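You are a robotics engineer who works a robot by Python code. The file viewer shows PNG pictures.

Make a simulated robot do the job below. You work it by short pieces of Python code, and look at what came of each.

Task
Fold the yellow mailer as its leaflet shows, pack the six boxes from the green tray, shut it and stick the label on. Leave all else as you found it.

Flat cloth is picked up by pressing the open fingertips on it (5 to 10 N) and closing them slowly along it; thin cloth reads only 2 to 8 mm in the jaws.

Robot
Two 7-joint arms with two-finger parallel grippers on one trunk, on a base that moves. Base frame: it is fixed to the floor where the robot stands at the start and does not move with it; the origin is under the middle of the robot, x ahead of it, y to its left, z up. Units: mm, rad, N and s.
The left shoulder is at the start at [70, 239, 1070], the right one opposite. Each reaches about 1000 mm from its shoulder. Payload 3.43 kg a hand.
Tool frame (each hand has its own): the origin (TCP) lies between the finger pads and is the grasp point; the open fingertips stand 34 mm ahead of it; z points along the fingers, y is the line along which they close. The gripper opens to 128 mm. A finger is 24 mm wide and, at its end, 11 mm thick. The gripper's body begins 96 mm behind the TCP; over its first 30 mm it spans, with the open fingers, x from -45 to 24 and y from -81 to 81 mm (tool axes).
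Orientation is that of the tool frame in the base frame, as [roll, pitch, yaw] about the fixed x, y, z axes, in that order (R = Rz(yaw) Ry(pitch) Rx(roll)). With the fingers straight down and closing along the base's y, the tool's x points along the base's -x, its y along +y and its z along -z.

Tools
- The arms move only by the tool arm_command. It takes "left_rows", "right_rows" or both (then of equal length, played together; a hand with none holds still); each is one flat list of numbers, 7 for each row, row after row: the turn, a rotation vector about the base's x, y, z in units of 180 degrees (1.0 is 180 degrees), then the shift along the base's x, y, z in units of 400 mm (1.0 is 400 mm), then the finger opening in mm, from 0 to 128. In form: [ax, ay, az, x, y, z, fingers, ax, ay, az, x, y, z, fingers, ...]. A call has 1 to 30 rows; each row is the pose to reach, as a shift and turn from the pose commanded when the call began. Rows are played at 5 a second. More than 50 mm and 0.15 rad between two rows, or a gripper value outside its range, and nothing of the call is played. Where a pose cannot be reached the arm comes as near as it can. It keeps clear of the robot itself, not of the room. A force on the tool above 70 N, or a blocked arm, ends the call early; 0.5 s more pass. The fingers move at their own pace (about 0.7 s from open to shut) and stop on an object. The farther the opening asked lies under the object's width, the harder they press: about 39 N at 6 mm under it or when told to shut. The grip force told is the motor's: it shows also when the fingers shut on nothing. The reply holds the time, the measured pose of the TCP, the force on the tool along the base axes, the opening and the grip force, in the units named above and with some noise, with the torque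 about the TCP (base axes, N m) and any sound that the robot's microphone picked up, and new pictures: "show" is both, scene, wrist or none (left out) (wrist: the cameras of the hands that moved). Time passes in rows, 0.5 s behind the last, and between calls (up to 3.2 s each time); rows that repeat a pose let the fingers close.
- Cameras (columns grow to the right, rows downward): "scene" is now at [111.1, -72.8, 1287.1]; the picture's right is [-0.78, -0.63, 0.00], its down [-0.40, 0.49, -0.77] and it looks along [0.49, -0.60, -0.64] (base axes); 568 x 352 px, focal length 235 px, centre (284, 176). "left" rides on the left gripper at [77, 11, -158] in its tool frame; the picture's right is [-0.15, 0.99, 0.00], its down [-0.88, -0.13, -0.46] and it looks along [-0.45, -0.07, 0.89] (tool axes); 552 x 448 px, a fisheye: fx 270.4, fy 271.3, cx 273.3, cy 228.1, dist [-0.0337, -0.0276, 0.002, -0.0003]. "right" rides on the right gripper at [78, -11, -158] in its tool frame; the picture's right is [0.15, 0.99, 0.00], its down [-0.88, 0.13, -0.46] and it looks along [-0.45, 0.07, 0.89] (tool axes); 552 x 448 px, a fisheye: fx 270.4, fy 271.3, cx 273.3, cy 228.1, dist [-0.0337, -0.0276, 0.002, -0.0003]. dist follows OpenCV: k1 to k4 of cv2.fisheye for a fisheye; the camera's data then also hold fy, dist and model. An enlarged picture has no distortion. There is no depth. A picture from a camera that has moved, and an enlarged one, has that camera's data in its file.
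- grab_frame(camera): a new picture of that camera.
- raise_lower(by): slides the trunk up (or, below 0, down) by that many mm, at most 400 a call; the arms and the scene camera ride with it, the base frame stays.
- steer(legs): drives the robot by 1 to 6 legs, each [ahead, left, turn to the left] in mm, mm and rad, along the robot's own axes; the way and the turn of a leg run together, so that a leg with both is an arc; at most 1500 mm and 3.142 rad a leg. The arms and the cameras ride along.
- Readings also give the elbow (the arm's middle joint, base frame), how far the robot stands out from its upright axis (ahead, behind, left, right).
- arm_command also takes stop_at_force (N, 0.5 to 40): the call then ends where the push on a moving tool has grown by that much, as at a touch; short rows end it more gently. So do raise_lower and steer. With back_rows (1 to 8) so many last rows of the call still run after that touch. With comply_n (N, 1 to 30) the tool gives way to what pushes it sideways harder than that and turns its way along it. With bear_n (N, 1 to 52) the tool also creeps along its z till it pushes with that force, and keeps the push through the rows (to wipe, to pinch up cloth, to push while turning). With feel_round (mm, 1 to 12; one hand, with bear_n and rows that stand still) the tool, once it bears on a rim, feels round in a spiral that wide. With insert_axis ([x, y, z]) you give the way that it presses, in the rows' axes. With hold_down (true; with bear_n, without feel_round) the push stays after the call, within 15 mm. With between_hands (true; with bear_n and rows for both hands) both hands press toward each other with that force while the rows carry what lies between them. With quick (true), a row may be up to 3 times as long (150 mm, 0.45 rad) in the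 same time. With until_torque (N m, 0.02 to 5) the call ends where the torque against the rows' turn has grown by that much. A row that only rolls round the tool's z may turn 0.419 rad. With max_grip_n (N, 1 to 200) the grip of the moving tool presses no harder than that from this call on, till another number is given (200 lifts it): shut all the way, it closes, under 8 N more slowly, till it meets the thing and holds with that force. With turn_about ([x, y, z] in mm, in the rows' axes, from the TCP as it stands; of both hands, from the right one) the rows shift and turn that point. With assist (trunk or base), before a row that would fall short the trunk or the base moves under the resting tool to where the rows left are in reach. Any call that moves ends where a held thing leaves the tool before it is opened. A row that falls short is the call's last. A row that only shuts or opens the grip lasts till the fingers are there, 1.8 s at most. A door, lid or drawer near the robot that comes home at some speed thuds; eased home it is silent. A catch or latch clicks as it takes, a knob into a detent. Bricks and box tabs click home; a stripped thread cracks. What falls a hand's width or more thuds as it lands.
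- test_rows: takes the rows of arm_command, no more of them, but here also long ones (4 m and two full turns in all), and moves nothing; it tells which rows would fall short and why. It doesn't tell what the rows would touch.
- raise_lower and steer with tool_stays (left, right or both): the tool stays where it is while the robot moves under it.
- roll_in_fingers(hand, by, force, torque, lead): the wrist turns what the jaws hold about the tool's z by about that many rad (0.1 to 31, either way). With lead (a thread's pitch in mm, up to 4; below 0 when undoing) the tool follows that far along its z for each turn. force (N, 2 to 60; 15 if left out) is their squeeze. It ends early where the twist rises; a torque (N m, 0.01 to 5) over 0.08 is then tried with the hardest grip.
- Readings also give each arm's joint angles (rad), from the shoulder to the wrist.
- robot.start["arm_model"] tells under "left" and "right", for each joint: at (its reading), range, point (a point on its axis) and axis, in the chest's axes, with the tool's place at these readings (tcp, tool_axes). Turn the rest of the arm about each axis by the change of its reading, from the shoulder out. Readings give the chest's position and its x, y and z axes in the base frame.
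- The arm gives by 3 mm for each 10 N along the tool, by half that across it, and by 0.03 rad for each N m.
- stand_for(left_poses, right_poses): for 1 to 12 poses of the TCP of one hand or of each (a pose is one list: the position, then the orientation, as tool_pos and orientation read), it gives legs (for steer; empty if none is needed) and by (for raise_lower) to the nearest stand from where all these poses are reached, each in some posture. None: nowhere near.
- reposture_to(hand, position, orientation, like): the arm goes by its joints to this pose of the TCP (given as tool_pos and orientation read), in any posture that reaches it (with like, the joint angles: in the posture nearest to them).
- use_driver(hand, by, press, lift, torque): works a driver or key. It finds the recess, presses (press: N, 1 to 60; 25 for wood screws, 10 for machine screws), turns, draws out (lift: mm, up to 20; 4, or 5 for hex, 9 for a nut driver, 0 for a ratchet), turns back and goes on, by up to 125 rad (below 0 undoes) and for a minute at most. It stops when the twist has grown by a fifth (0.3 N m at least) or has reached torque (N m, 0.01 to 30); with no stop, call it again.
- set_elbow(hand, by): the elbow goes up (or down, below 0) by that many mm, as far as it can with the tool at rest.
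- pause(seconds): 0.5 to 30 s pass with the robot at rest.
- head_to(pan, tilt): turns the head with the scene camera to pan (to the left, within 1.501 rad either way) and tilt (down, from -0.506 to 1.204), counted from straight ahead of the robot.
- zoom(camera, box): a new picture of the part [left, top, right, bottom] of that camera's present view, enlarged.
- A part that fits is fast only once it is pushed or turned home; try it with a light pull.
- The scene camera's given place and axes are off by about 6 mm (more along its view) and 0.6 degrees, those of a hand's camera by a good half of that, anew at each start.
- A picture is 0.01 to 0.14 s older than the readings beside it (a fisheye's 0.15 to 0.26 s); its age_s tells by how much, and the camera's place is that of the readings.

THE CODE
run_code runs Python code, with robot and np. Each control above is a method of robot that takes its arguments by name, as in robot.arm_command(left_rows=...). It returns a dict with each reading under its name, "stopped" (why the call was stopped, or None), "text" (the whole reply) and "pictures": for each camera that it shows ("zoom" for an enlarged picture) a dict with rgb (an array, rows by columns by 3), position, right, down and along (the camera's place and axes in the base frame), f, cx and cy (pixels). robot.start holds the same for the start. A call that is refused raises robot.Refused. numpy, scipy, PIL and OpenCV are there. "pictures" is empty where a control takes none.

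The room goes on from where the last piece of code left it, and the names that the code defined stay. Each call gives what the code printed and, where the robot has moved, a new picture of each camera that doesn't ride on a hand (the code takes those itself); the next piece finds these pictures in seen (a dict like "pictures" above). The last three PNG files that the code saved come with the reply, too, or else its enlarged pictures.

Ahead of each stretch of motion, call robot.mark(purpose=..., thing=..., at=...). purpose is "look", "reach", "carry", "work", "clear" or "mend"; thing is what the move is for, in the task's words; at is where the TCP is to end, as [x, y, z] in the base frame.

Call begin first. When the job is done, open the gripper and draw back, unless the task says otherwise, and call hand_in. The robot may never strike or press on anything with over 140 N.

Request:
begin()

```text
The code runs in /workdir/runs/start0.
time: 0.0
left_tool_pos: [513.4, -90.3, 944.8]
left_orientation: [3.14, 0.0, 3.14]
left_contact_force: [0.1, 0.7, 0.8]
left_moment: [-0.01, -0.01, 0.02]
left_grip_width: 128.0
left_grip_force: 0.1
left_joint angles: [1.628, 0.075, -1.335, 1.691, -1.485, 1.799, -1.508]
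left_elbow: [498.6, 240.2, 1099.7]
right_tool_pos: [80.6, -692.3, 961.1]
right_orientation: [3.14, -0.001, 3.142]
right_contact_force: [-1.1, -0.1, 0.7]
right_moment: [0.0, -0.01, 0.01]
right_grip_width: 128.2
right_grip_force: 0.1
right_joint angles: [2.189, 0.571, 1.272, 2.021, -2.011, -1.304, -2.611]
right_elbow: [343.4, -497.6, 1277.8]
trunk travel left (down, up): [-550.0, 390.0]
robot x, y, heading: [1.5, -0.4, 0.001]
stands out: [584.0, 299.0, 310.0, 772.0]
chest position: [3.7, -2.1, 1069.0]
chest axes: [[1.0, 0.0, -0.0034], [0.0, 1.0, 0.0022], [0.0034, -0.0022, 1.0]]
head pan, tilt: [-0.89, 0.684]
at 0 s; pictures: scene
```

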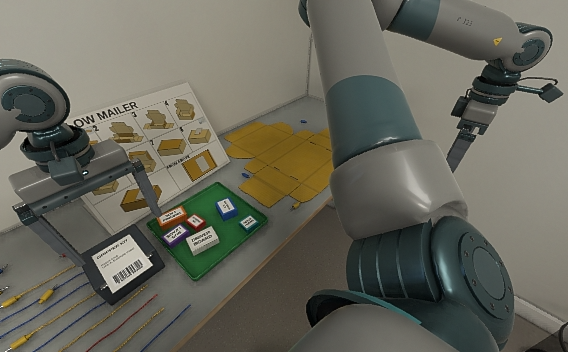

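```python
import json
from PIL import Image
print(robot.start.keys())
print(robot.start['arm_model'])
p=robot.start['pictures']['scene']
print({k:v for k,v in p.items() if k!='rgb'})
def sv(p,name,scale=1):
    im=Image.fromarray(np.asarray(p['rgb']).astype('uint8'))
    if scale!=1: im=im.resize((int(im.width*scale),int(im.height*scale)),Image.LANCZOS)
    im.save(name)
z=robot.zoom(camera='scene',box=[60,75,240,235]); print(z['text']); sv(z['pictures']['zoom'],'a.png')
l=robot.grab_frame(camera='left'); sv(l['pictures']['left'],'b.png',2)
r=robot.grab_frame(camera='right'); sv(r['pictures']['right'],'c.png',2)
print(l['text'],r['text'])
```

```text
dict_keys(['stopped', 'text', 'time', 'left_tool_pos', 'left_orientation', 'left_contact_force', 'left_moment', 'left_grip_width', 'left_grip_force', 'left_joint angles', 'left_elbow', 'right_tool_pos', 'right_orientation', 'right_contact_force', 'right_moment', 'right_grip_width', 'right_grip_force', 'right_joint angles', 'right_elbow', 'trunk travel left (down, up)', 'robot x, y, heading', 'stands out', 'chest position', 'chest axes', 'head pan, tilt', 'pictures', 'arm_model'])
{'left': {'at': [1.62909, 0.07575, -1.33553, 1.69157, -1.48493, 1.80031, -1.50866], 'range': [[-1.15192, 2.96706], [-0.40143, 2.56563], [-2.56563, 2.56563], [0.03491, 2.51327], [-2.86234, 2.86234], [-2.00713, 2.00713], [-3.00197, 3.00197]], 'point': [[66.4, 165.6, 0.2], [66.4, 241.7, 0.1], [194.3, 251.5, 7.9], [494.7, 242.6, 34.1], [520.5, 136.6, 61.9], [506.5, -85.7, 114.5], [506.9, -85.9, 59.5]], 'axis': [[0.0, -1.0, 0.0022], [-0.0616, 0.0022, 0.9981], [-0.9952, -0.0758, -0.0613], [0.0775, -0.2346, -0.969], [0.0613, 0.9712, -0.2302], [0.9981, -0.0615, 0.0063], [-0.0061, 0.0032, 1.0]], 'slides': [False, False, False, False, False, False, False], 'tcp':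 [508.0, -86.4, -121.5], 'tool_axes': [[-1.0, -0.0006, -0.0061], [-0.0006, 1.0, -0.0032], [0.0061, -0.0032, -1.0]]}, 'right': {'at': [2.18777, 0.57107, 1.27287, 2.02196, -2.01027, -1.30306, -2.61119], 'range': [[-1.15192, 2.96706], [-0.40143, 2.56563], [-2.56563, 2.56563], [0.03491, 2.51327], [-2.86234, 2.86234], [-2.00713, 2.00713], [-3.00197, 3.00197]], 'point': [[66.4, -161.0, 0.9], [66.4, -237.1, 1.1], [154.3, -306.5, 64.1], [340.3, -494.5, 209.2], [262.6, -574.4, 193.9], [72.5, -686.3, 132.6], [72.8, -686.5, 77.6]], 'axis': [[0.0, -1.0, 0.0022], [0.5814, -0.0018, -0.8136], [0.6845, -0.5395, 0.4903], [0.4267, -0.2488, -0.8695], [-0.8304, -0.4887, -0.2677], [-0.5058, 0.8626, -0.0057], [0.0056, -0.0033, -1.0]], 'slides': [False, False, False, False, False, False, False], 'tcp': [73.8, -687.1, -103.4], 'tool_axes': [[-1.0, 0.0, -0.0056], [0.0, 1.0, -0.0033], [0.0056, -0.0033, -1.0]]}}
{'position': array([ 111.1,  -72.8, 1287.1]), 'right': array([-0.7772, -0.6293,  0.0013]), 'down': array([-0.4005,  0.4931, -0.7723]), 'along': array([ 0.4854, -0.6007, -0.6352]), 'f': 235.2, 'cx': 284.0, 'cy': 176.0, 'age_s': 0.096}
2.20 times; it has an f, cx and cy of its own
taken taken
at 0 s; pictures: a.png, b.png, c.png
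```

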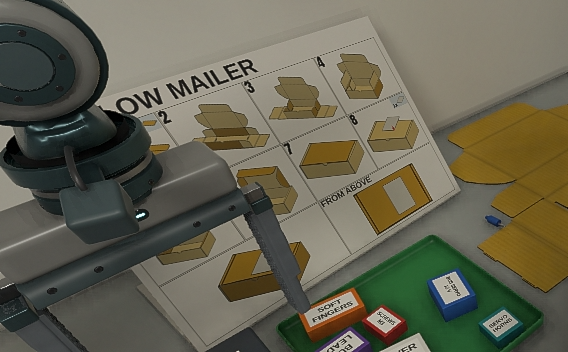

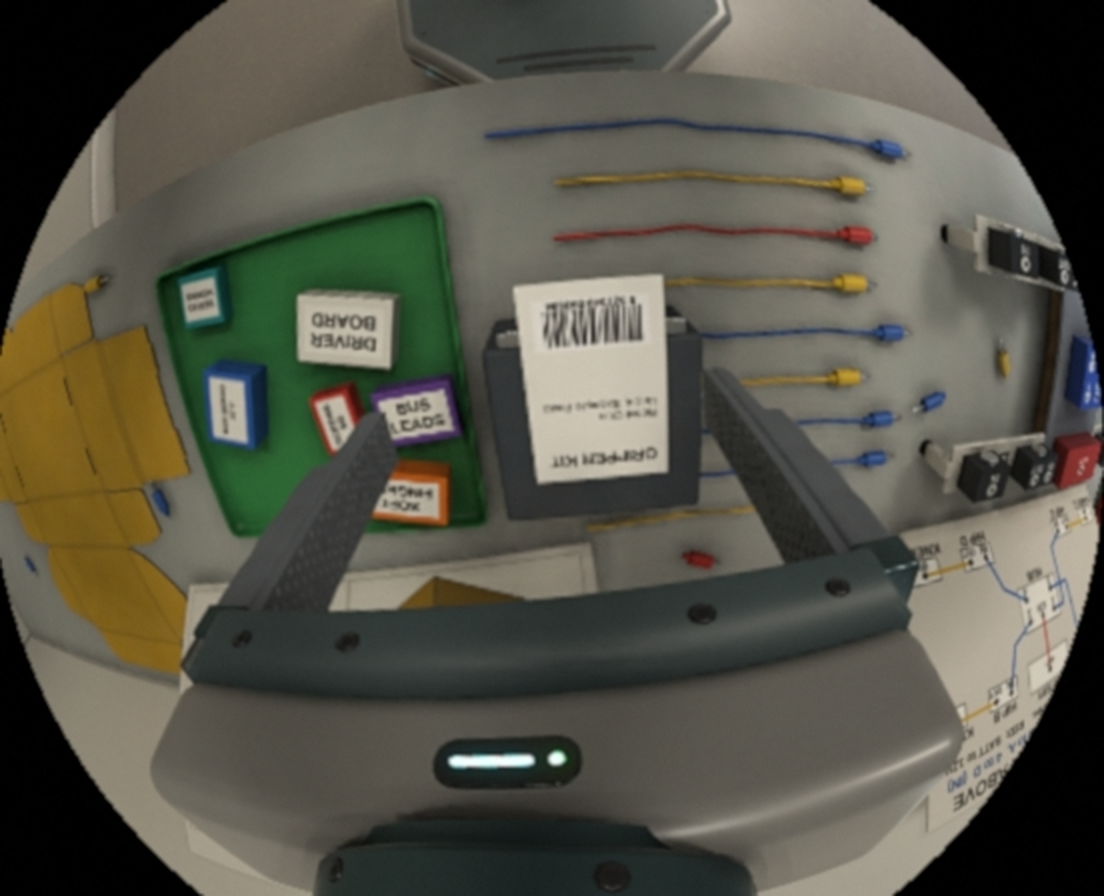

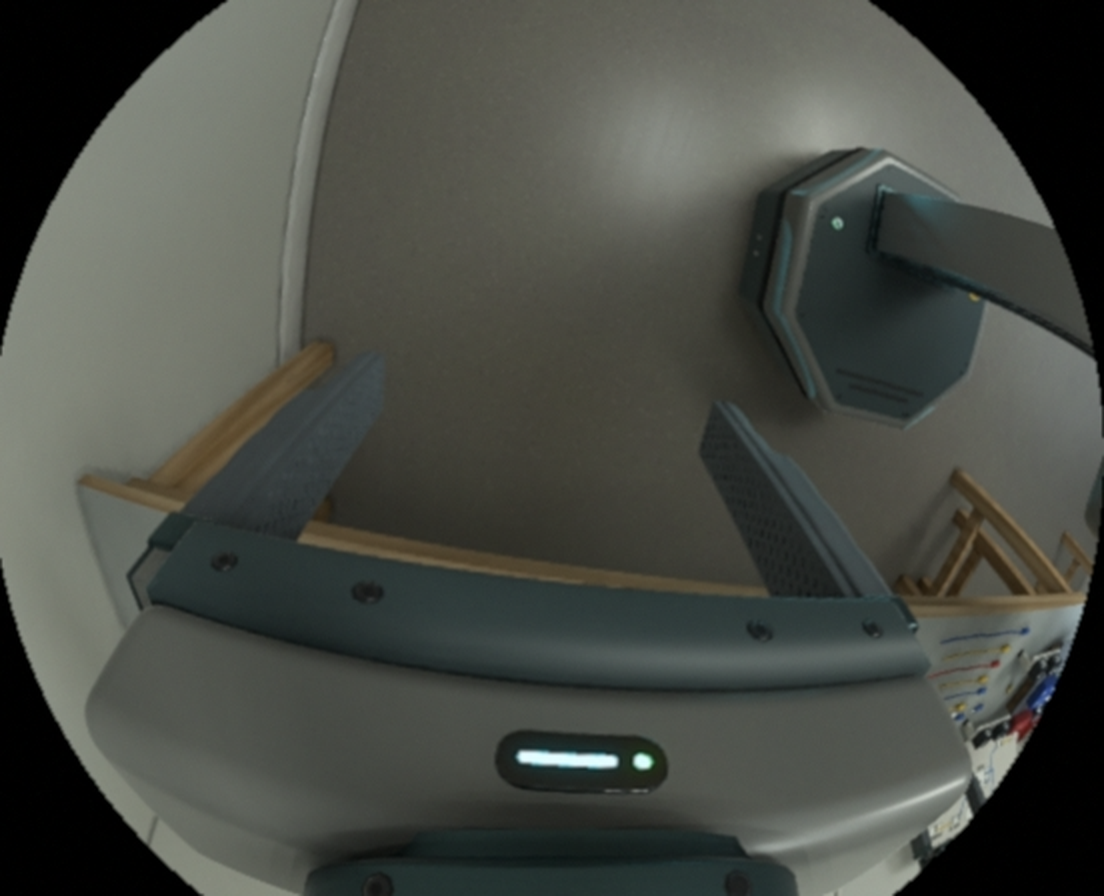

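```python
def zm(cam,box,name=None,scale=2):
    z=robot.zoom(camera=cam,box=box); p=z['pictures']['zoom']
    if name: sv(p,name,scale)
    return p
Z0a=zm('scene',[125,85,220,145],'a.png')
Z0b=zm('scene',[130,125,230,190],'b.png')
Z0c=zm('scene',[215,110,345,220],'c.png')
```

```text
at 0 s; pictures: a.png, b.png, c.png
```

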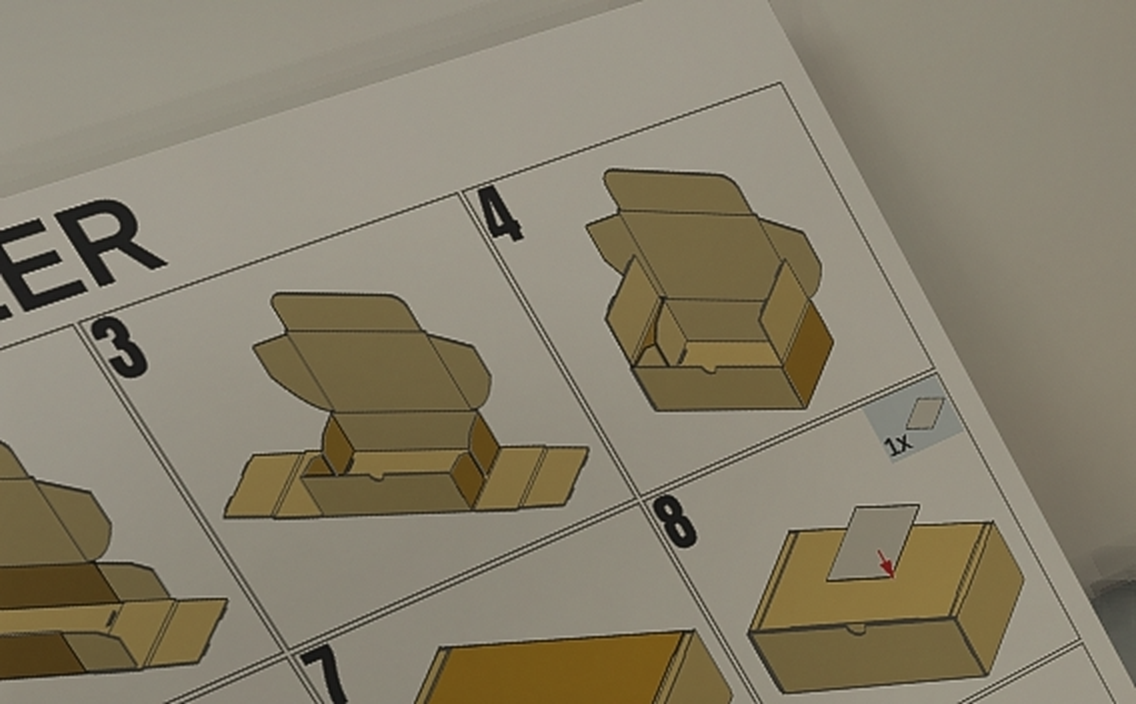

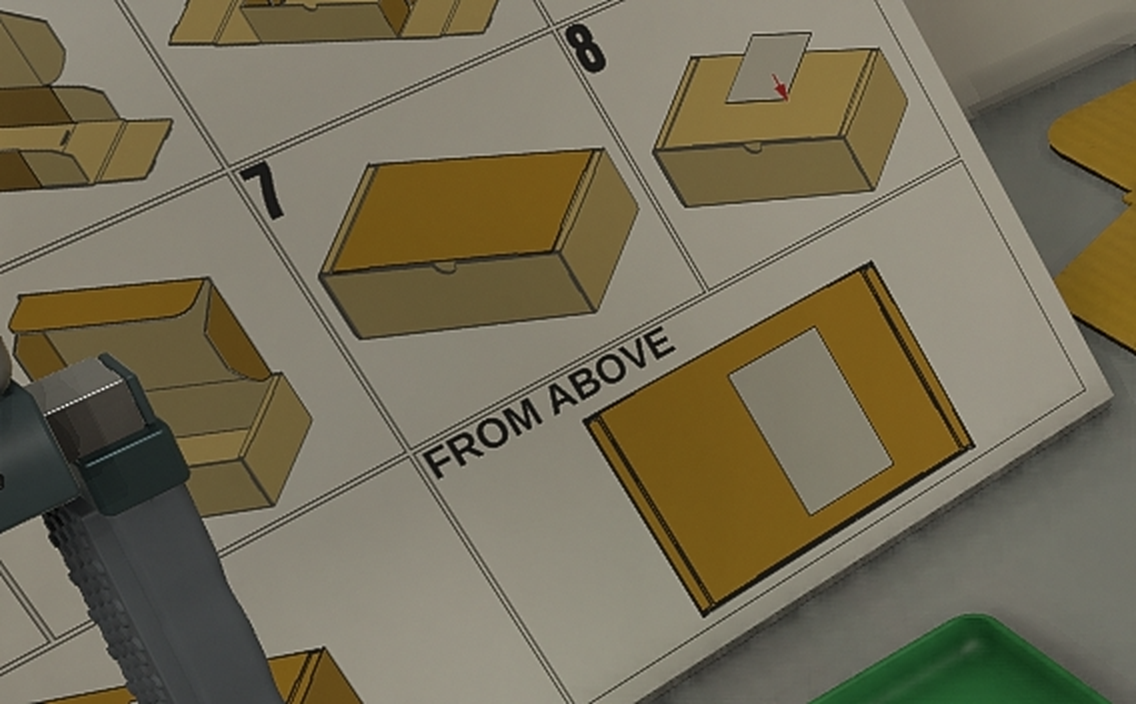

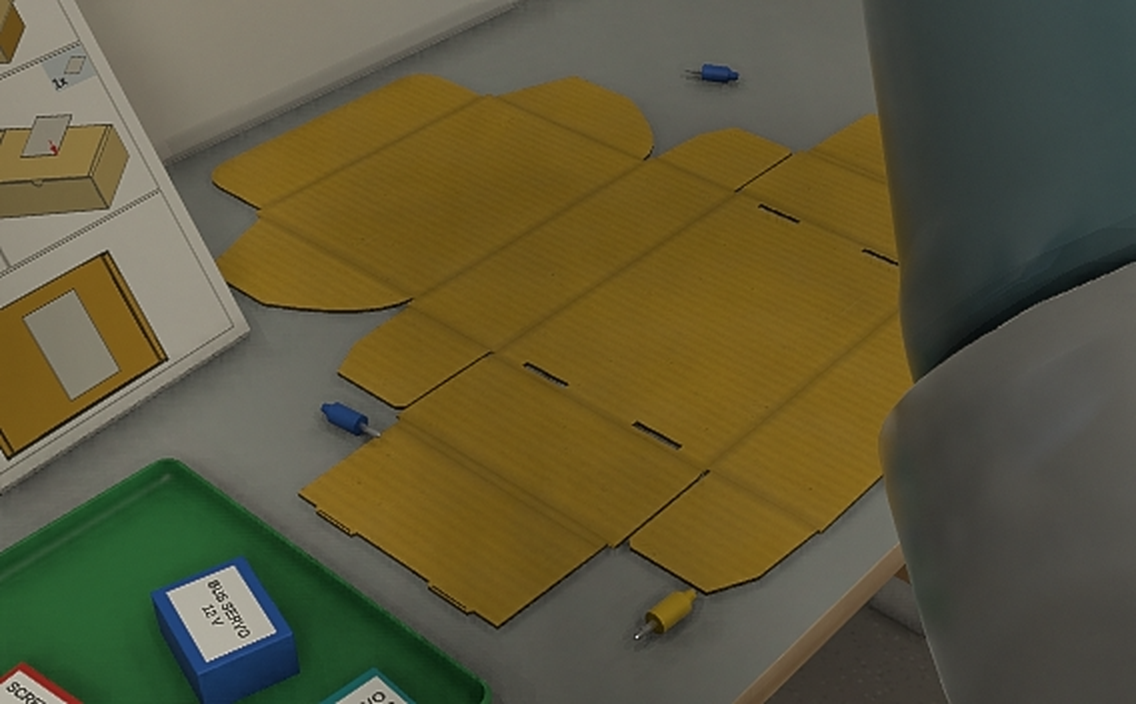

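```python
import cv2
from scipy.spatial.transform import Rotation as Rot
from scipy.optimize import least_squares
np.set_printoptions(precision=2,suppress=True,linewidth=150)
def camR(p): return np.array([p['right'],p['down'],p['along']],float).T
def ray(p,u,v):
    if 'dist' in p and p.get('dist') is not None:
        K=np.array([[p['f'],0,p['cx']],[0,p.get('fy',p['f']),p['cy']],[0,0,1.]])
        xd=(u-p['cx'])/p['f']; yd=(v-p['cy'])/p.get('fy',p['f']); td=np.hypot(xd,yd); k=p['dist']; t=td
        for _ in range(30): t=td/(1+k[0]*t**2+k[1]*t**4+k[2]*t**6+k[3]*t**8)
        d=np.array([np.sin(t)*xd/max(td,1e-9),np.sin(t)*yd/max(td,1e-9),np.cos(t)])
    else:
        d=np.array([(u-p['cx'])/p['f'],(v-p['cy'])/p['f'],1.])
    d=camR(p)@d
    return d/np.linalg.norm(d)
def proj(p,X):
    X=np.asarray(X,float); c=(X-np.array(p['position']))@np.linalg.inv(camR(p)).T
    if 'dist' in p and p.get('dist') is not None:
        r=np.hypot(c[...,0],c[...,1]); t=np.arctan2(r,c[...,2]); k=p['dist']
        td=t*(1+k[0]*t**2+k[1]*t**4+k[2]*t**6+k[3]*t**8); s=td/np.maximum(r,1e-9)
        return np.stack([p['f']*c[...,0]*s+p['cx'],p.get('fy',p['f'])*c[...,1]*s+p['cy']],-1)
    return np.stack([p['f']*c[...,0]/c[...,2]+p['cx'],p['f']*c[...,1]/c[...,2]+p['cy']],-1)
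def onz(p,u,v,z):
    d=ray(p,u,v); o=np.array(p['position'],float); return o+d*(z-o[2])/d[2]
def tri(obs):
    A=np.zeros((3,3)); b=np.zeros(3)
    for p,u,v in obs:
        d=ray(p,u,v); M=np.eye(3)-np.outer(d,d); A+=M; b+=M@np.array(p['position'])
    X=np.linalg.solve(A,b)
    return X,[float(np.linalg.norm(np.cross(X-np.array(p['position']),ray(p,u,v)))) for p,u,v in obs]
L0=l['pictures']['left']; print({k:v for k,v in L0.items() if k!='rgb'})
Z0d=zm('left',[0,110,140,350],'a.png')
Z0e=zm('left',[70,90,370,290],'b.png')
Z0f=zm('scene',[70,170,280,310],'c.png')
print({k:v for k,v in Z0d.items() if k!='rgb'},Z0d['rgb'].shape)
```

```text
{'position': array([ 437.8,  -79.2, 1101.9]), 'right': array([0.14, 0.99, 0.  ]), 'down': array([ 0.88, -0.13,  0.45]), 'along': array([ 0.45, -0.06, -0.89]), 'f': 270.4, 'cx': 273.3, 'cy': 228.1, 'fy': 271.3, 'dist': array([-0.03, -0.03,  0.  , -0.  ]), 'model': 'fisheye', 'age_s': 0.244}
{'position': array([ 437.8,  -79.2, 1101.9]), 'right': array([0.14, 0.99, 0.  ]), 'down': array([ 0.88, -0.13,  0.45]), 'along': array([ 0.45, -0.06, -0.89]), 'f': 128.7, 'cx': 275.8, 'cy': 275.8, 'age_s': 0.244} (552, 552, 3)
at 0 s; pictures: a.png, b.png, c.png
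```

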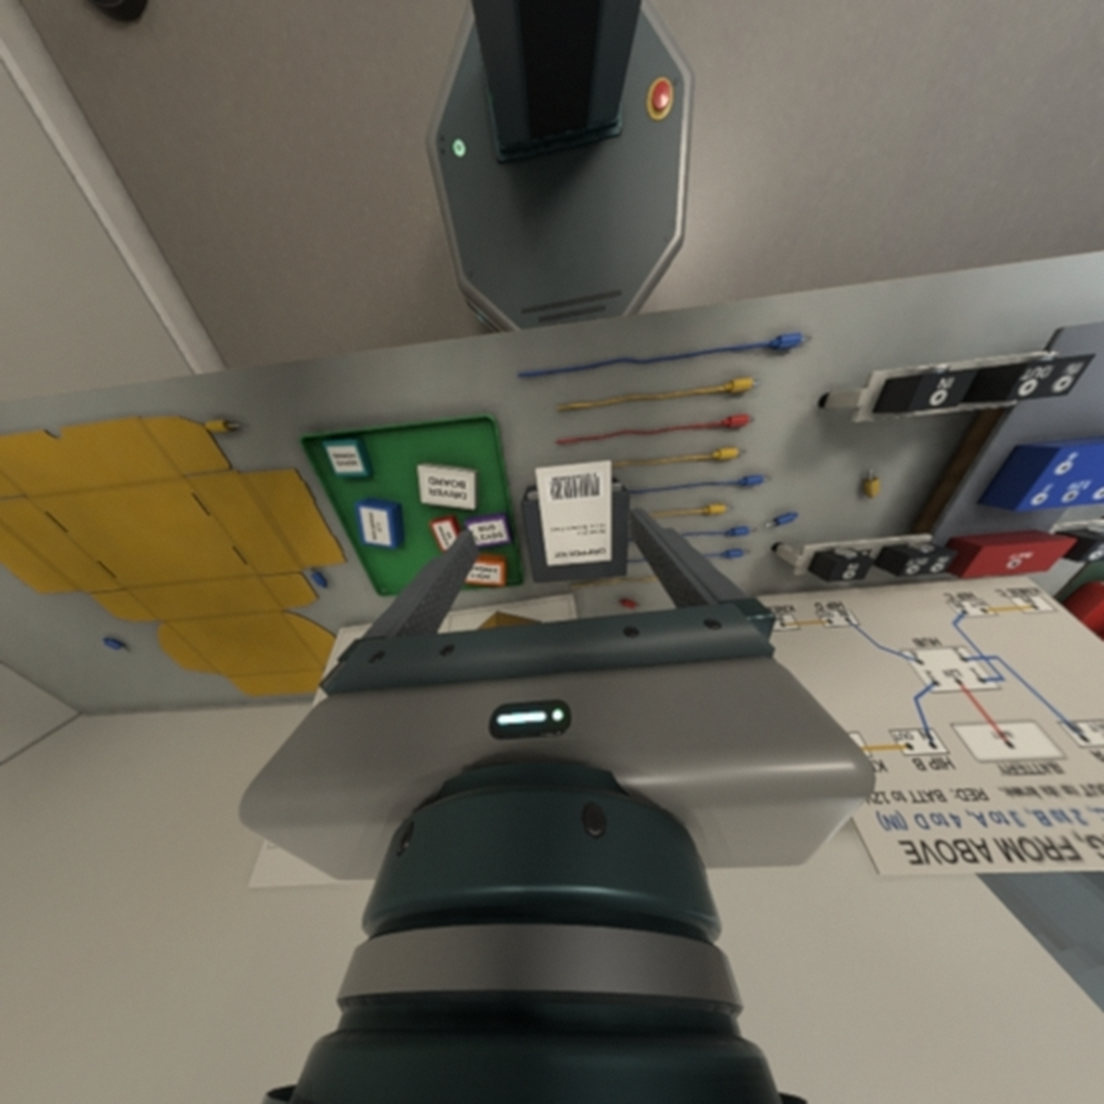

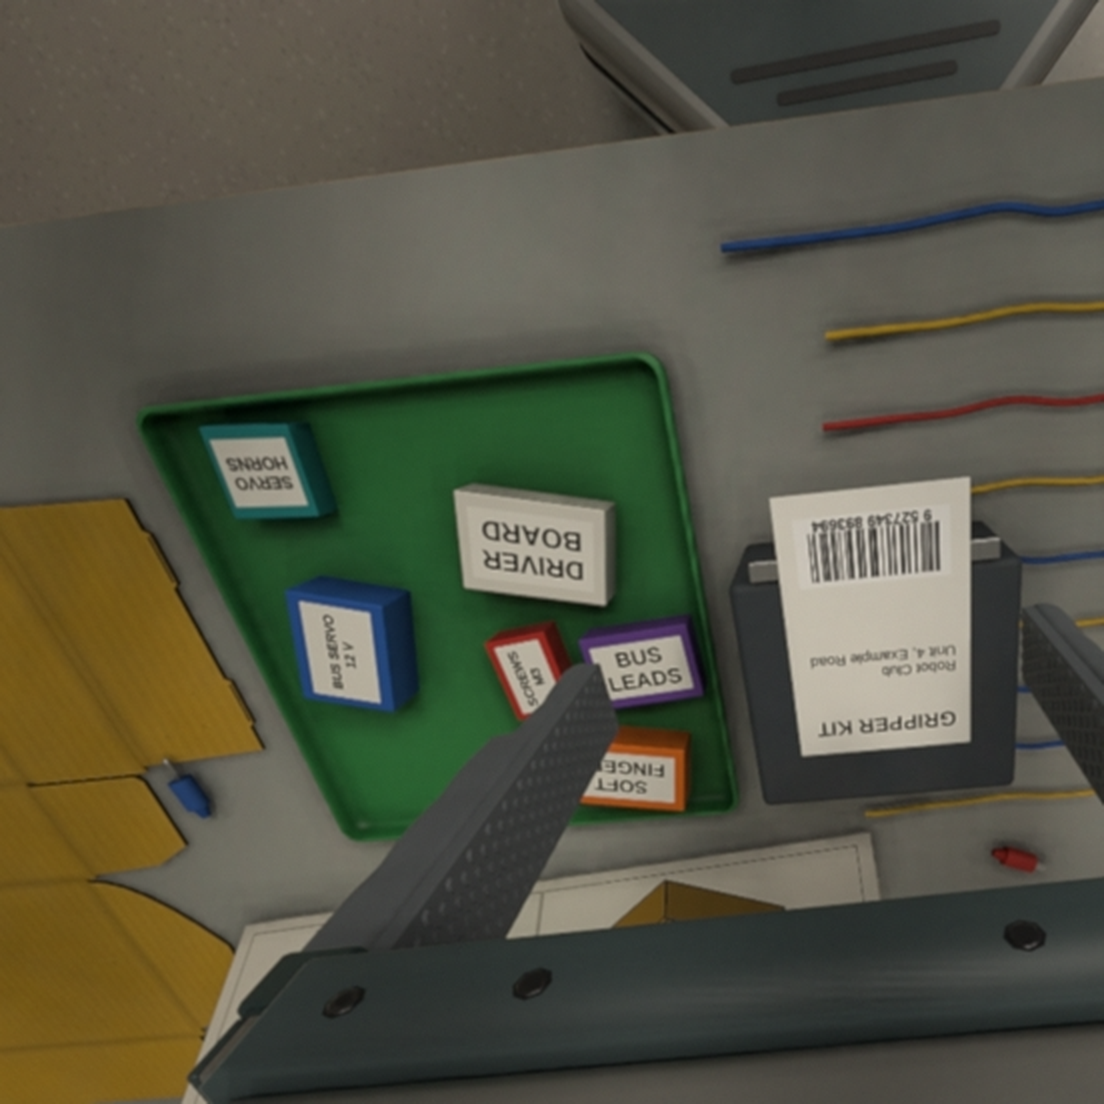

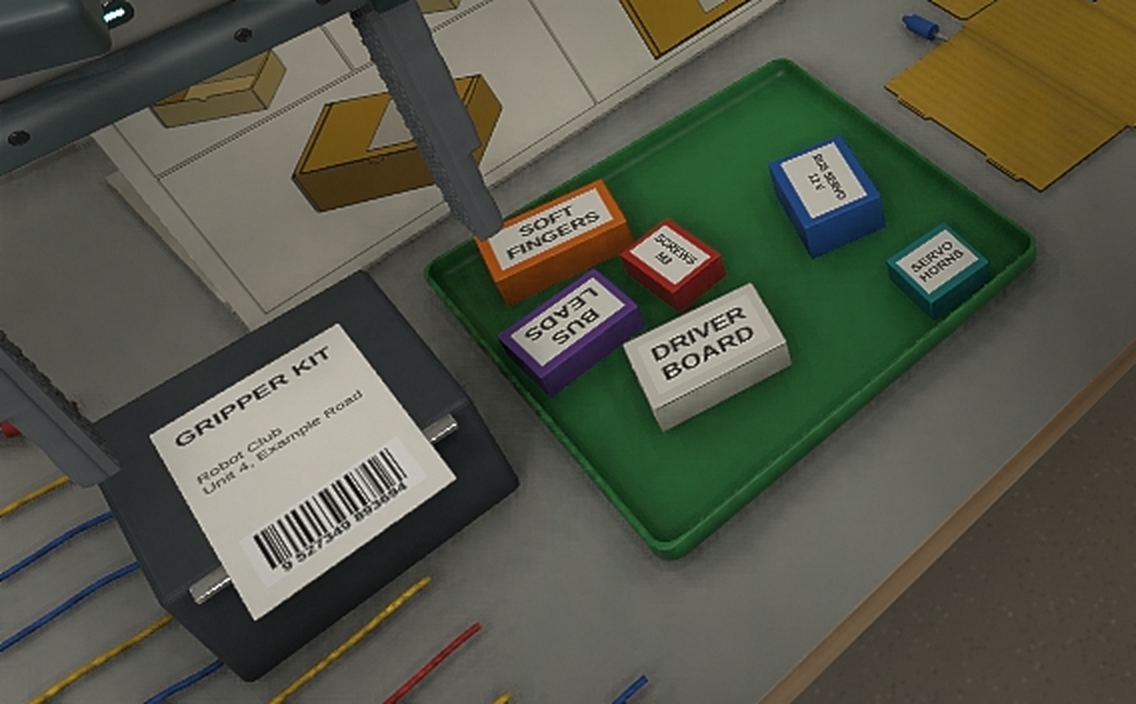

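```python
def T2(pa,a,pb,b,s=2): 
    X,e=tri([(pa,a[0]/s,a[1]/s),(pb,b[0]/s,b[1]/s)]); return X,np.round(e,1)
for n,a,b in [('m near',(127,499),(1041,190)),('m far',(263,748),(885,89)),('lab nr',(770,497),(456,479)),('lab nl',(970,478),(254,620)),('lab fl',(971,741),(150,436)),('lab fr',(802,755),(338,323)),('blue',(723,247),(646,680)),('red',(824,427),(479,626)),('drv',(455,490),(790,341)),('drv2',(464,590),(751,283)),('drv3',(607,605),(624,345))]:
    print(n,*T2(Z0e,a,Z0f,b))
```

```text
m near [ 446.87 -415.73  763.17] [6.3 6.3]
m far [ 583.8  -417.87  764.59] [5.9 5.9]
lab nr [ 475.83 -101.1   845.35] [1.3 1.3]
lab nl [479.78 -28.17 845.16] [0.4 0.4]
lab fl [579.77 -34.07 857.07] [0.7 0.7]
lab fr [ 574.77 -104.67  859.56] [1.5 1.5]
blue [ 389.71 -109.5   772.65] [1.9 1.9]
red [460.39 -78.19 777.46] [1.2 1.2]
drv [ 462.66 -245.16  787.67] [4.7 4.7]
drv2 [ 505.63 -255.63  790.16] [3.9 3.9]
drv3 [ 520.71 -190.52  794.23] [3.8 3.8]
at 0 s; pictures: none, as the robot has not moved
```

```python
pts={'inner near':(498,627),'inner far':(300,495),'base nl':(708,472),'base fl':(493,352),'base fr':(737,190),'side nl':(610,547),'side fl':(398,417),'front top l':(822,531),'ear nl tip':(630,547),'ear nl 2':(708,593),'back top l':(411,299),'back top r':(648,158),'lid fl':(260,210),'lid fr':(493,96),'tuck l':(213,178),'tuck r':(425,74),'dust l':(220,262),'dust r':(577,77),'slot l n0':(681,446),'slot l n1':(633,424),'slot l f0':(567,383),'slot l f1':(525,365),'slot r f1':(760,206),'slot r f0':(798,220),'edge1':(738,703),'edge2':(900,545),'plugY':(668,612),'plugB':(345,417),'plugB2':(718,74),'wall1':(165,162),'wall2':(510,5),'leaf corner':(250,333),'tray c':(168,460)}
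for k,(u,v) in pts.items(): print(k,onz(Z0c,u/2,v/2,767))
S0=robot.start['pictures']['scene']
print('corner',onz(S0,307,96,767))
for k,(u,v) in {'a':(150,436),'tray nl':(668,556),'tray nr':(1035,245),'tray fl':(425,270),'tray fr':(782,58)}.items(): print(k,onz(Z0f,u/2,v/2,780))
Z=zm('scene',[380,180,568,352],'a.png')
Z=zm('right',[0,100,250,350],'b.png')
```

```text
inner near [ 448.56 -419.66  767.  ]
inner far [ 588.67 -423.92  767.  ]
base nl [ 436.38 -570.64  767.  ]
base fl [ 593.81 -577.74  767.  ]
base fr [ 588.22 -815.72  767.  ]
side nl [ 441.24 -494.41  767.  ]
side fl [ 594.41 -500.89  767.  ]
front top l [ 366.02 -570.23  767.  ]
ear nl tip [ 433.56 -500.64  767.  ]
ear nl 2 [ 385.26 -499.33  767.  ]
back top l [ 668.02 -586.3   767.  ]
back top r [ 660.56 -812.2   767.  ]
lid fl [ 816.62 -597.15  767.  ]
lid fr [ 805.11 -812.8   767.  ]
tuck l [ 872.71 -604.64  767.  ]
tuck r [ 868.85 -806.82  767.  ]
dust l [ 788.96 -540.09  767.  ]
dust r [ 776.47 -875.63  767.  ]
slot l n0 [ 459.84 -578.66  767.  ]
slot l n1 [ 491.07 -577.09  767.  ]
slot l f0 [ 542.08 -582.31  767.  ]
slot l f1 [ 571.36 -580.04  767.  ]
slot r f1 [ 564.75 -808.45  767.  ]
slot r f0 [ 535.78 -809.61  767.  ]
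edge1 [ 335.52 -452.76  767.  ]
edge2 [ 330.62 -586.04  767.  ]
plugY [ 392.67 -477.34  767.  ]
plugB [ 616.87 -482.64  767.  ]
plugB2 [ 696.81 -946.87  767.  ]
wall1 [ 915.2  -597.93  767.  ]
wall2 [ 901.16 -940.5   767.  ]
leaf corner [ 716.77 -501.78  767.  ]
tray c [ 663.22 -398.76  767.  ]
corner [  873.15 -1231.98   767.  ]
a [664.16 -26.3  780.  ]
tray nl [ 422.84 -146.84  780.  ]
tray nr [ 415.81 -378.75  780.  ]
tray fl [ 660.35 -157.83  780.  ]
tray fr [ 650.7  -391.83  780.  ]
at 0 s; pictures: a.png, b.png
```

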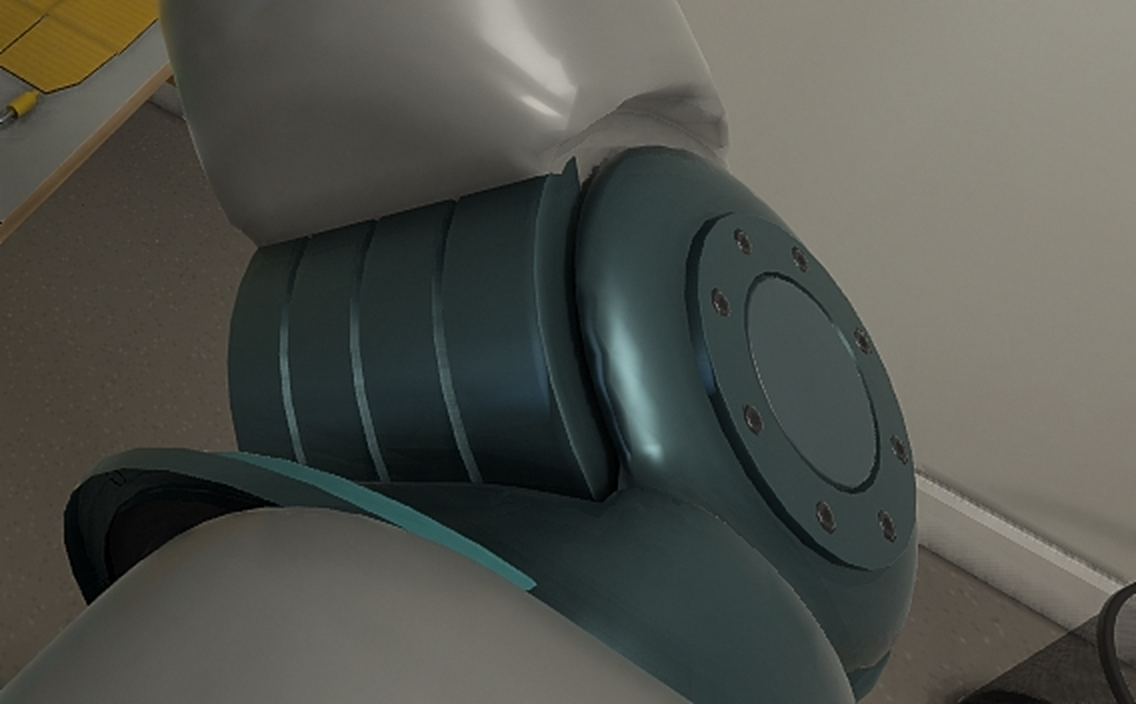

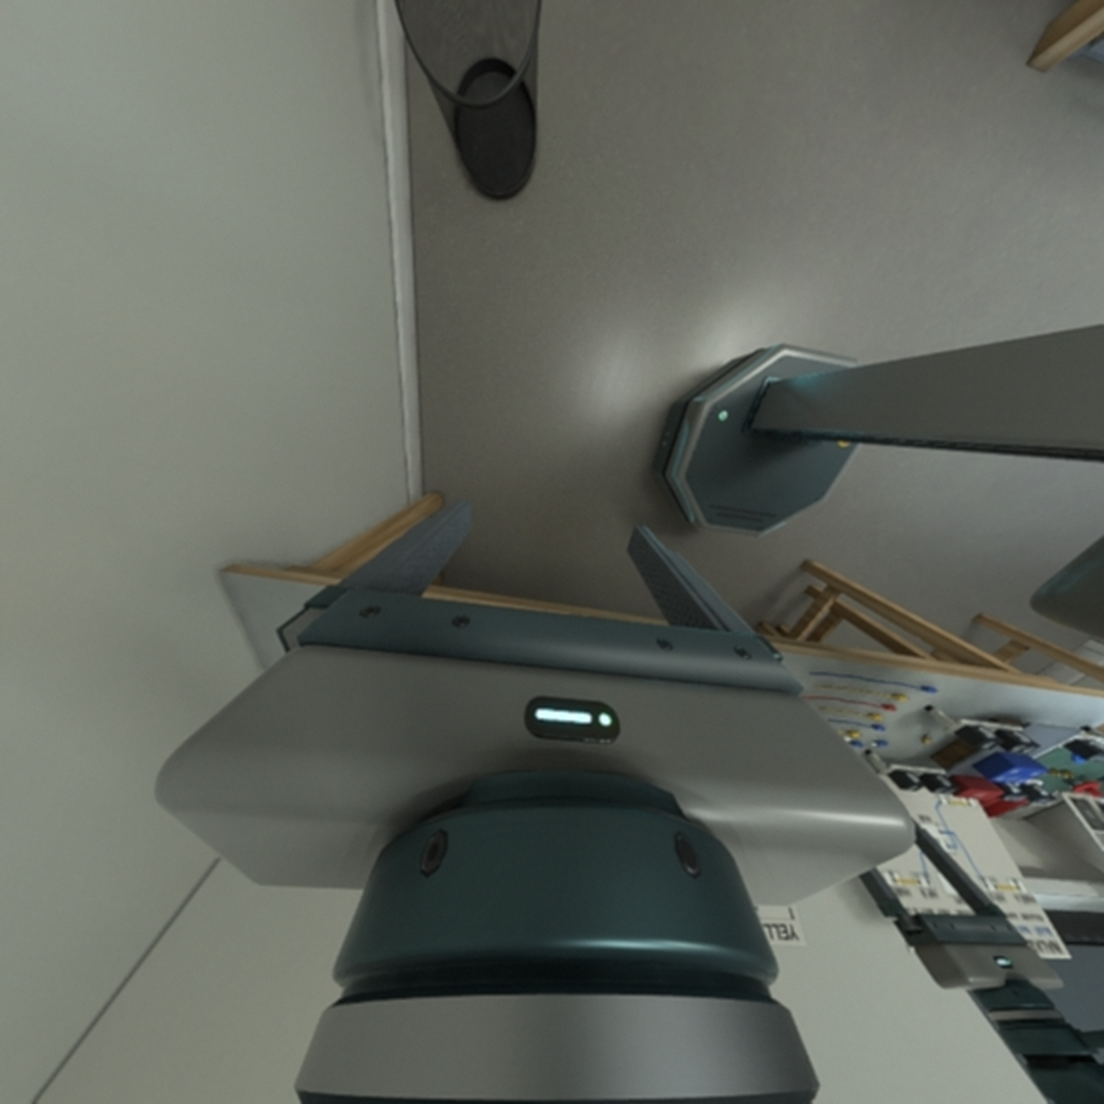

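```python
for u,v in [(422,490),(415,250),(408,20)]: print('skirt',onz(Z,u/2,v/2,0))
print('table corner',onz(Z,222/2,570/2,767), 'bin',onz(Z,497/2,197/2,0))
for u,v in [(440,497),(808,562),(980,617),(660,470),(700,527),(768,533),(778,348)]: print(u,v,onz(Z,u/2,v/2,0),onz(Z,u/2,v/2,200))
AM=robot.start['arm_model']
def fk(h,q,pts=False):
    m=AM[h]; R=np.eye(3); t=np.zeros(3); P=[]
    for i in range(7):
        a=np.array(m['axis'][i]); a=a/np.linalg.norm(a); p=np.array(m['point'][i])
        P.append(R@p+t)
        Ri=Rot.from_rotvec(a*(q[i]-m['at'][i])).as_matrix()
        t=R@(p-Ri@p)+t; R=R@Ri
    X=R@np.array(m['tcp'])+t; Rt=R@np.array(m['tool_axes']).T
    return (X,Rt,np.array(P)) if pts else (X,Rt)
for h in ('left','right'):
    X,R_,P=fk(h,np.zeros(7),True); print(h,X,'\n',R_,'\n',P)
a=zm('scene',[440,90,520,180],'a.png')
b=zm('scene',[125,150,185,230],'b.png')
c=zm('scene',[430,50,568,140],'c.png')
```

```text
skirt [  353.97 -1218.52     0.  ]
skirt [ -392.81 -1180.2      0.  ]
skirt [ -783.25 -1160.84     0.  ]
table corner [  290.43 -1191.01   767.  ] bin [-536.54 -938.04    0.  ]
440 497 [  374.03 -1142.66     0.  ] [  307.78 -1064.17   200.  ]
808 562 [442.63 661.94   0.  ] [364.13 418.21 200.  ]
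980 617 [ 631.17 1838.94    0.  ] [ 519.   1385.05  200.  ]
660 470 [ 122.43 -221.45    0.  ] [ 101.11 -307.45  200.  ]
700 527 [342.53  49.88   0.  ] [281.9  -84.57 200.  ]
768 533 [324.8  380.62   0.  ] [267.34 187.11 200.  ]
778 348 [-332.57   47.73    0.  ] [-272.65  -86.33  200.  ]
left [   69.93   239.56 -1001.02] 
 [[-1.  0.  0.]
 [ 0.  1. -0.]
 [-0. -0. -1.]] 
 [[  66.4   165.6     0.2 ]
 [  66.47  241.7     0.03]
 [  66.83  241.47 -128.48]
 [ 100.48  240.82 -428.27]
 [  68.28  240.64 -536.15]
 [  69.15  240.09 -765.01]
 [  69.32  239.89 -820.01]]
right [  69.89 -239.45 -999.94] 
 [[-1. -0.  0.]
 [-0.  1. -0.]
 [-0. -0. -1.]] 
 [[  66.4  -161.      0.9 ]
 [  66.43 -237.1     1.05]
 [  66.9  -237.48 -127.45]
 [ 100.53 -238.14 -427.22]
 [  68.27 -238.41 -534.99]
 [  69.05 -238.91 -763.94]
 [  69.26 -239.03 -818.94]]
at 0 s; pictures: a.png, b.png, c.png
```

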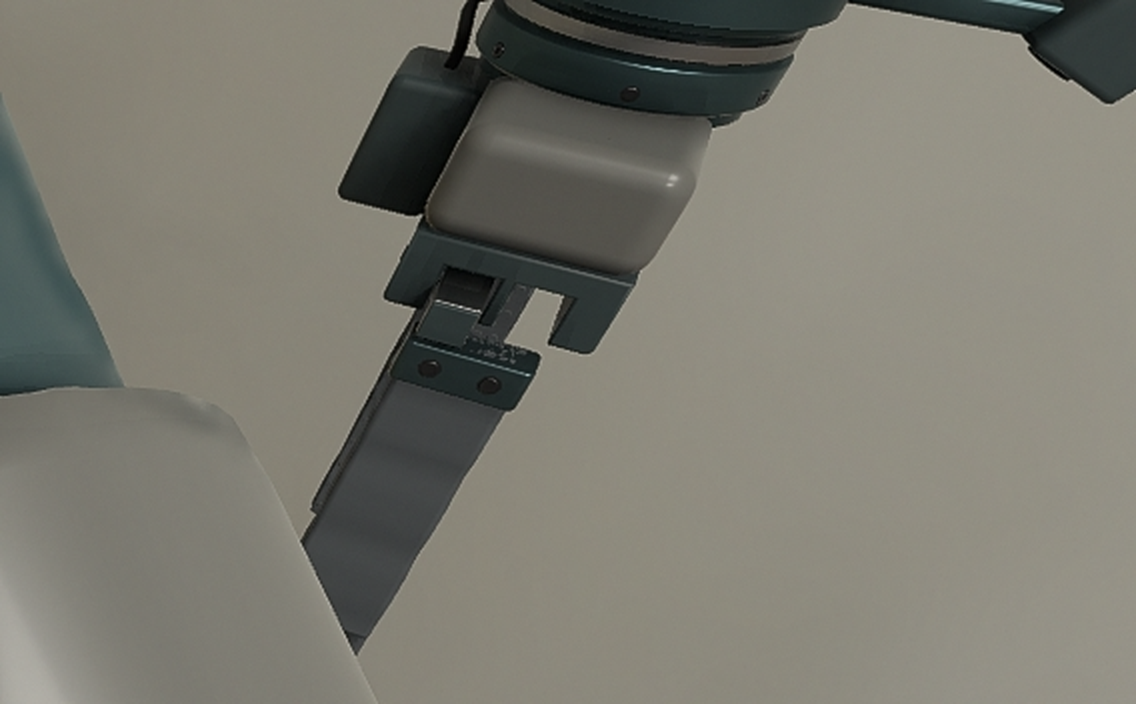

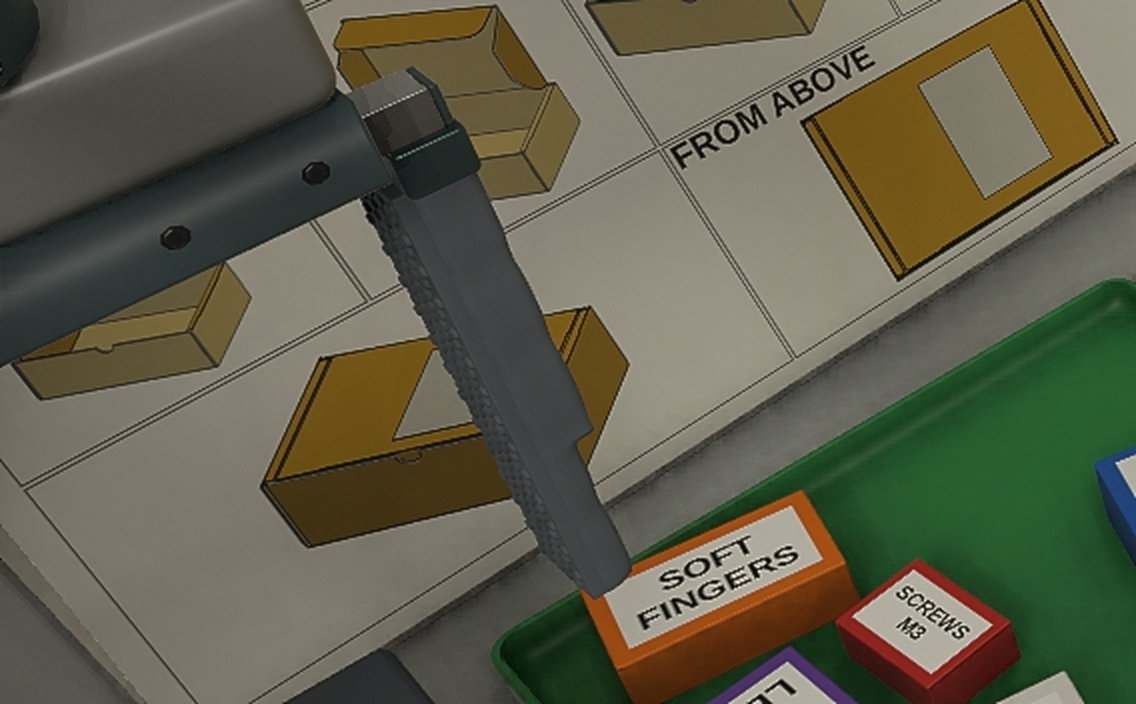

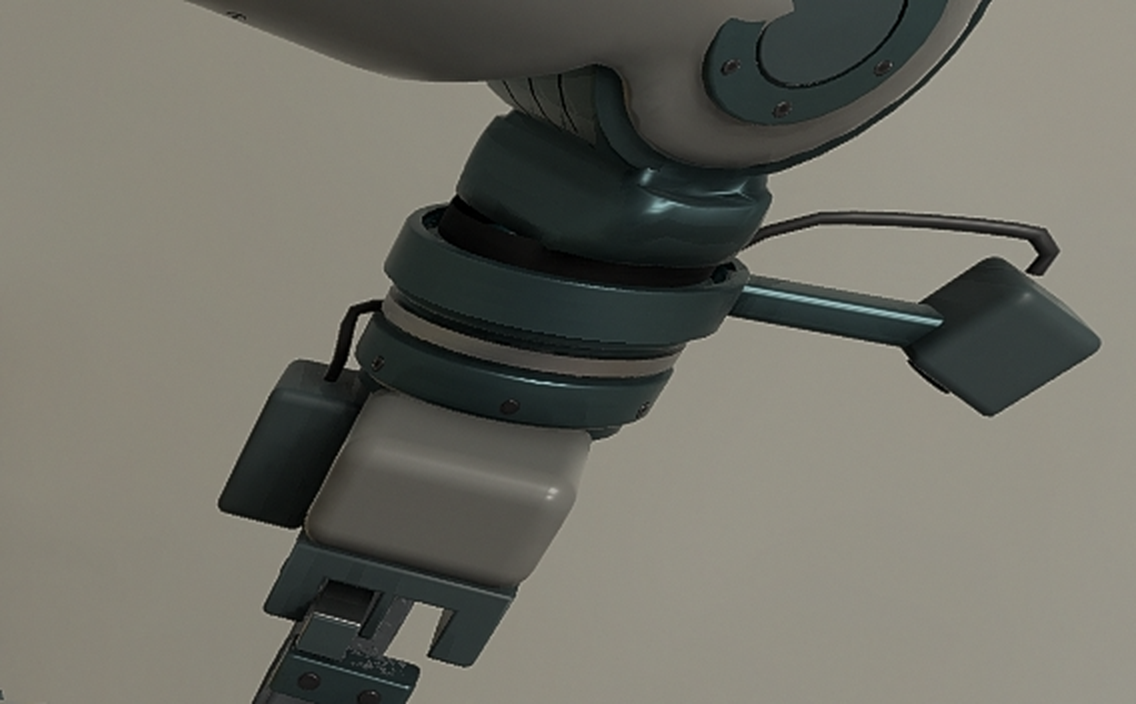

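```python
def Rz(a): return Rot.from_euler('z',a).as_matrix()
def Ry(a): return Rot.from_euler('y',a).as_matrix()
def Rx(a): return Rot.from_euler('x',a).as_matrix()
D=np.diag([-1.,1,-1])
rad=np.radians; deg=np.degrees
def fkj(h,q):
    m=AM[h]; R=np.eye(3); t=np.zeros(3); P=[];A=[]
    for i in range(7):
        a=AX[h][i]; p=PT[h][i]
        P.append(R@p+t); A.append(R@a)
        th=q[i]-m['at'][i]; K=KK[h][i]
        Ri=np.eye(3)+np.sin(th)*K+(1-np.cos(th))*(K@K)
        t=R@(p-Ri@p)+t; R=R@Ri
    X=R@np.array(m['tcp'])+t; Rt=R@TA[h]
    P=np.array(P);A=np.array(A)
    J=np.vstack([np.cross(A,X-P).T,A.T*200])
    return X,Rt,P,J
AX={h:[np.array(a)/np.linalg.norm(a) for a in AM[h]['axis']] for h in AM}
PT={h:[np.array(a,float) for a in AM[h]['point']] for h in AM}
KK={h:[np.array([[0,-a[2],a[1]],[a[2],0,-a[0]],[-a[1],a[0],0]]) for a in AX[h]] for h in AM}
TA={h:Rot.from_matrix(np.array(AM[h]['tool_axes']).T).as_matrix() for h in AM}
LIM={h:np.array(AM[h]['range']) for h in AM}
def ik(h,X,R,q0,chest,it=60,center=0.0):
    cp,cR=chest; Xc=cR.T@(np.array(X)-cp); Rc=cR.T@R; q=np.array(q0,float)
    lo,hi=LIM[h][:,0]+0.03,LIM[h][:,1]-0.03
    for k in range(it):
        x,r,P,J=fkj(h,q)
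        e=np.r_[Xc-x,200*Rot.from_matrix(Rc@r.T).as_rotvec()]
        if np.linalg.norm(e)<0.3 and (center==0 or k>it//2): break
        Ji=J.T@np.linalg.inv(J@J.T+100*np.eye(6))
        dq=Ji@e
        if center and k<it//2:
            g=-(((q-(lo+hi)/2)/((hi-lo)/2))**5); dq+=center*(np.eye(7)-Ji@J)@g
        dq*=min(1,0.3/max(np.abs(dq).max(),1e-9))
        q=np.clip(q+dq,lo,hi)
    return q,np.linalg.norm(e),(cR@P.T).T+cp
for h in AM: print(h,fkj(h,np.zeros(7))[3][3:].T/200)
chest=(np.array([40,-620,1270.]),Rz(-0.05))
for h,X,R in [('left',[480,-600,900],D),('right',[480,-800,900],D),('right',[510,-975,801],D),('right',[510,-975,801],Rx(.5)@D),('right',[366,-780,801],Rz(1.57)@D),('right',[366,-780,801],D),('right',[830,-820,801],Ry(-.4)@D),('left',[530,-65,870],Ry(-1.4)@Rz(1.57)@D),('left',[620,-200,810],D)]:
    for q0 in ([[.8,.6,-.8,1.7,-1,1.2,-1]] if h=='left' else [[.8,.6,.8,1.7,1,1.2,1],[.8,.6,.8,1.7,-2,-1.2,-2]]):
        q,e,P=ik(h,X,R,q0,chest,center=.5); print(h,X,q,round(e,1),P[3])
```

```text
left [[ 0. -1.  0.]
 [ 1.  0.  0.]
 [-0.  0.  1.]
 [ 0. -1.  0.]
 [-0.  0.  1.]
 [-0. -1.  0.]
 [-0.  0.  1.]]
right [[ 0. -1.  0.]
 [-1. -0. -0.]
 [ 0. -0. -1.]
 [-0. -1.  0.]
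 [ 0. -0. -1.]
 [-0. -1.  0.]
 [ 0. -0. -1.]]
left [480, -600, 900] [ 1.44  0.38 -1.82  2.1  -1.83  1.38 -1.32] 0.0 [ 529.48 -273.35 1208.16]
right [480, -800, 900] [ 0.42 -0.37  0.26  2.27  2.06  1.98  2.22] 232.6 [ 295.03 -723.23  916.63]
right [480, -800, 900] [ 0.42 -0.37  0.26  2.27 -1.08 -1.98 -0.92] 232.8 [ 295.05 -723.23  916.63]
right [510, -975, 801] [ 1.66 -0.37  2.44  1.95  1.84  0.77  1.44] 1.4 [ 508.2  -744.98 1283.72]
right [510, -975, 801] [ 0.47 -0.37  0.73  1.95 -0.66 -1.98 -0.95] 16.1 [ 309.23 -736.34  920.14]
right [510, -975, 801] [ 1.48 -0.2   2.23  1.76  1.75  1.43  1.45] 0.0 [ 518.44 -820.11 1214.14]
right [510, -975, 801] [ 1.45 -0.23  2.18  1.76 -1.36 -1.48 -1.68] 0.0 [ 515.6  -810.85 1201.67]
right [366, -780, 801] [-0.13 -0.37  0.01  2.35  2.59  1.98  1.12] 76.7 [  83.6  -705.11  870.51]
right [366, -780, 801] [-0.13 -0.37  0.01  2.35 -0.55 -1.98 -2.02] 76.9 [  83.56 -705.11  870.51]
right [366, -780, 801] [-0.13 -0.37  0.01  2.35  2.59  1.98  2.69] 76.8 [  83.62 -705.11  870.51]
right [366, -780, 801] [-0.13 -0.37  0.01  2.35 -0.55 -1.98 -0.45] 76.9 [  83.58 -705.12  870.51]
right [830, -820, 801] [ 1.4  -0.37  2.02  1.17  1.85  0.73  2.25] 174.3 [ 501.92 -752.75 1187.12]
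right [830, -820, 801] [ 0.74  0.03 -0.3   1.07  0.16 -1.39  0.2 ] 0.0 [ 407.94 -881.16  978.01]
left [530, -65, 870] [ 2.47  2.46 -2.54  1.91 -1.98 -0.   -1.96] 146.5 [ -44.61  -88.18 1002.18]
left [620, -200, 810] [ 1.16  1.06 -1.59  1.62 -1.8   1.21 -2.49] 0.0 [ 353.41  -35.46 1173.41]
at 0 s; pictures: none, as the robot has not moved
```

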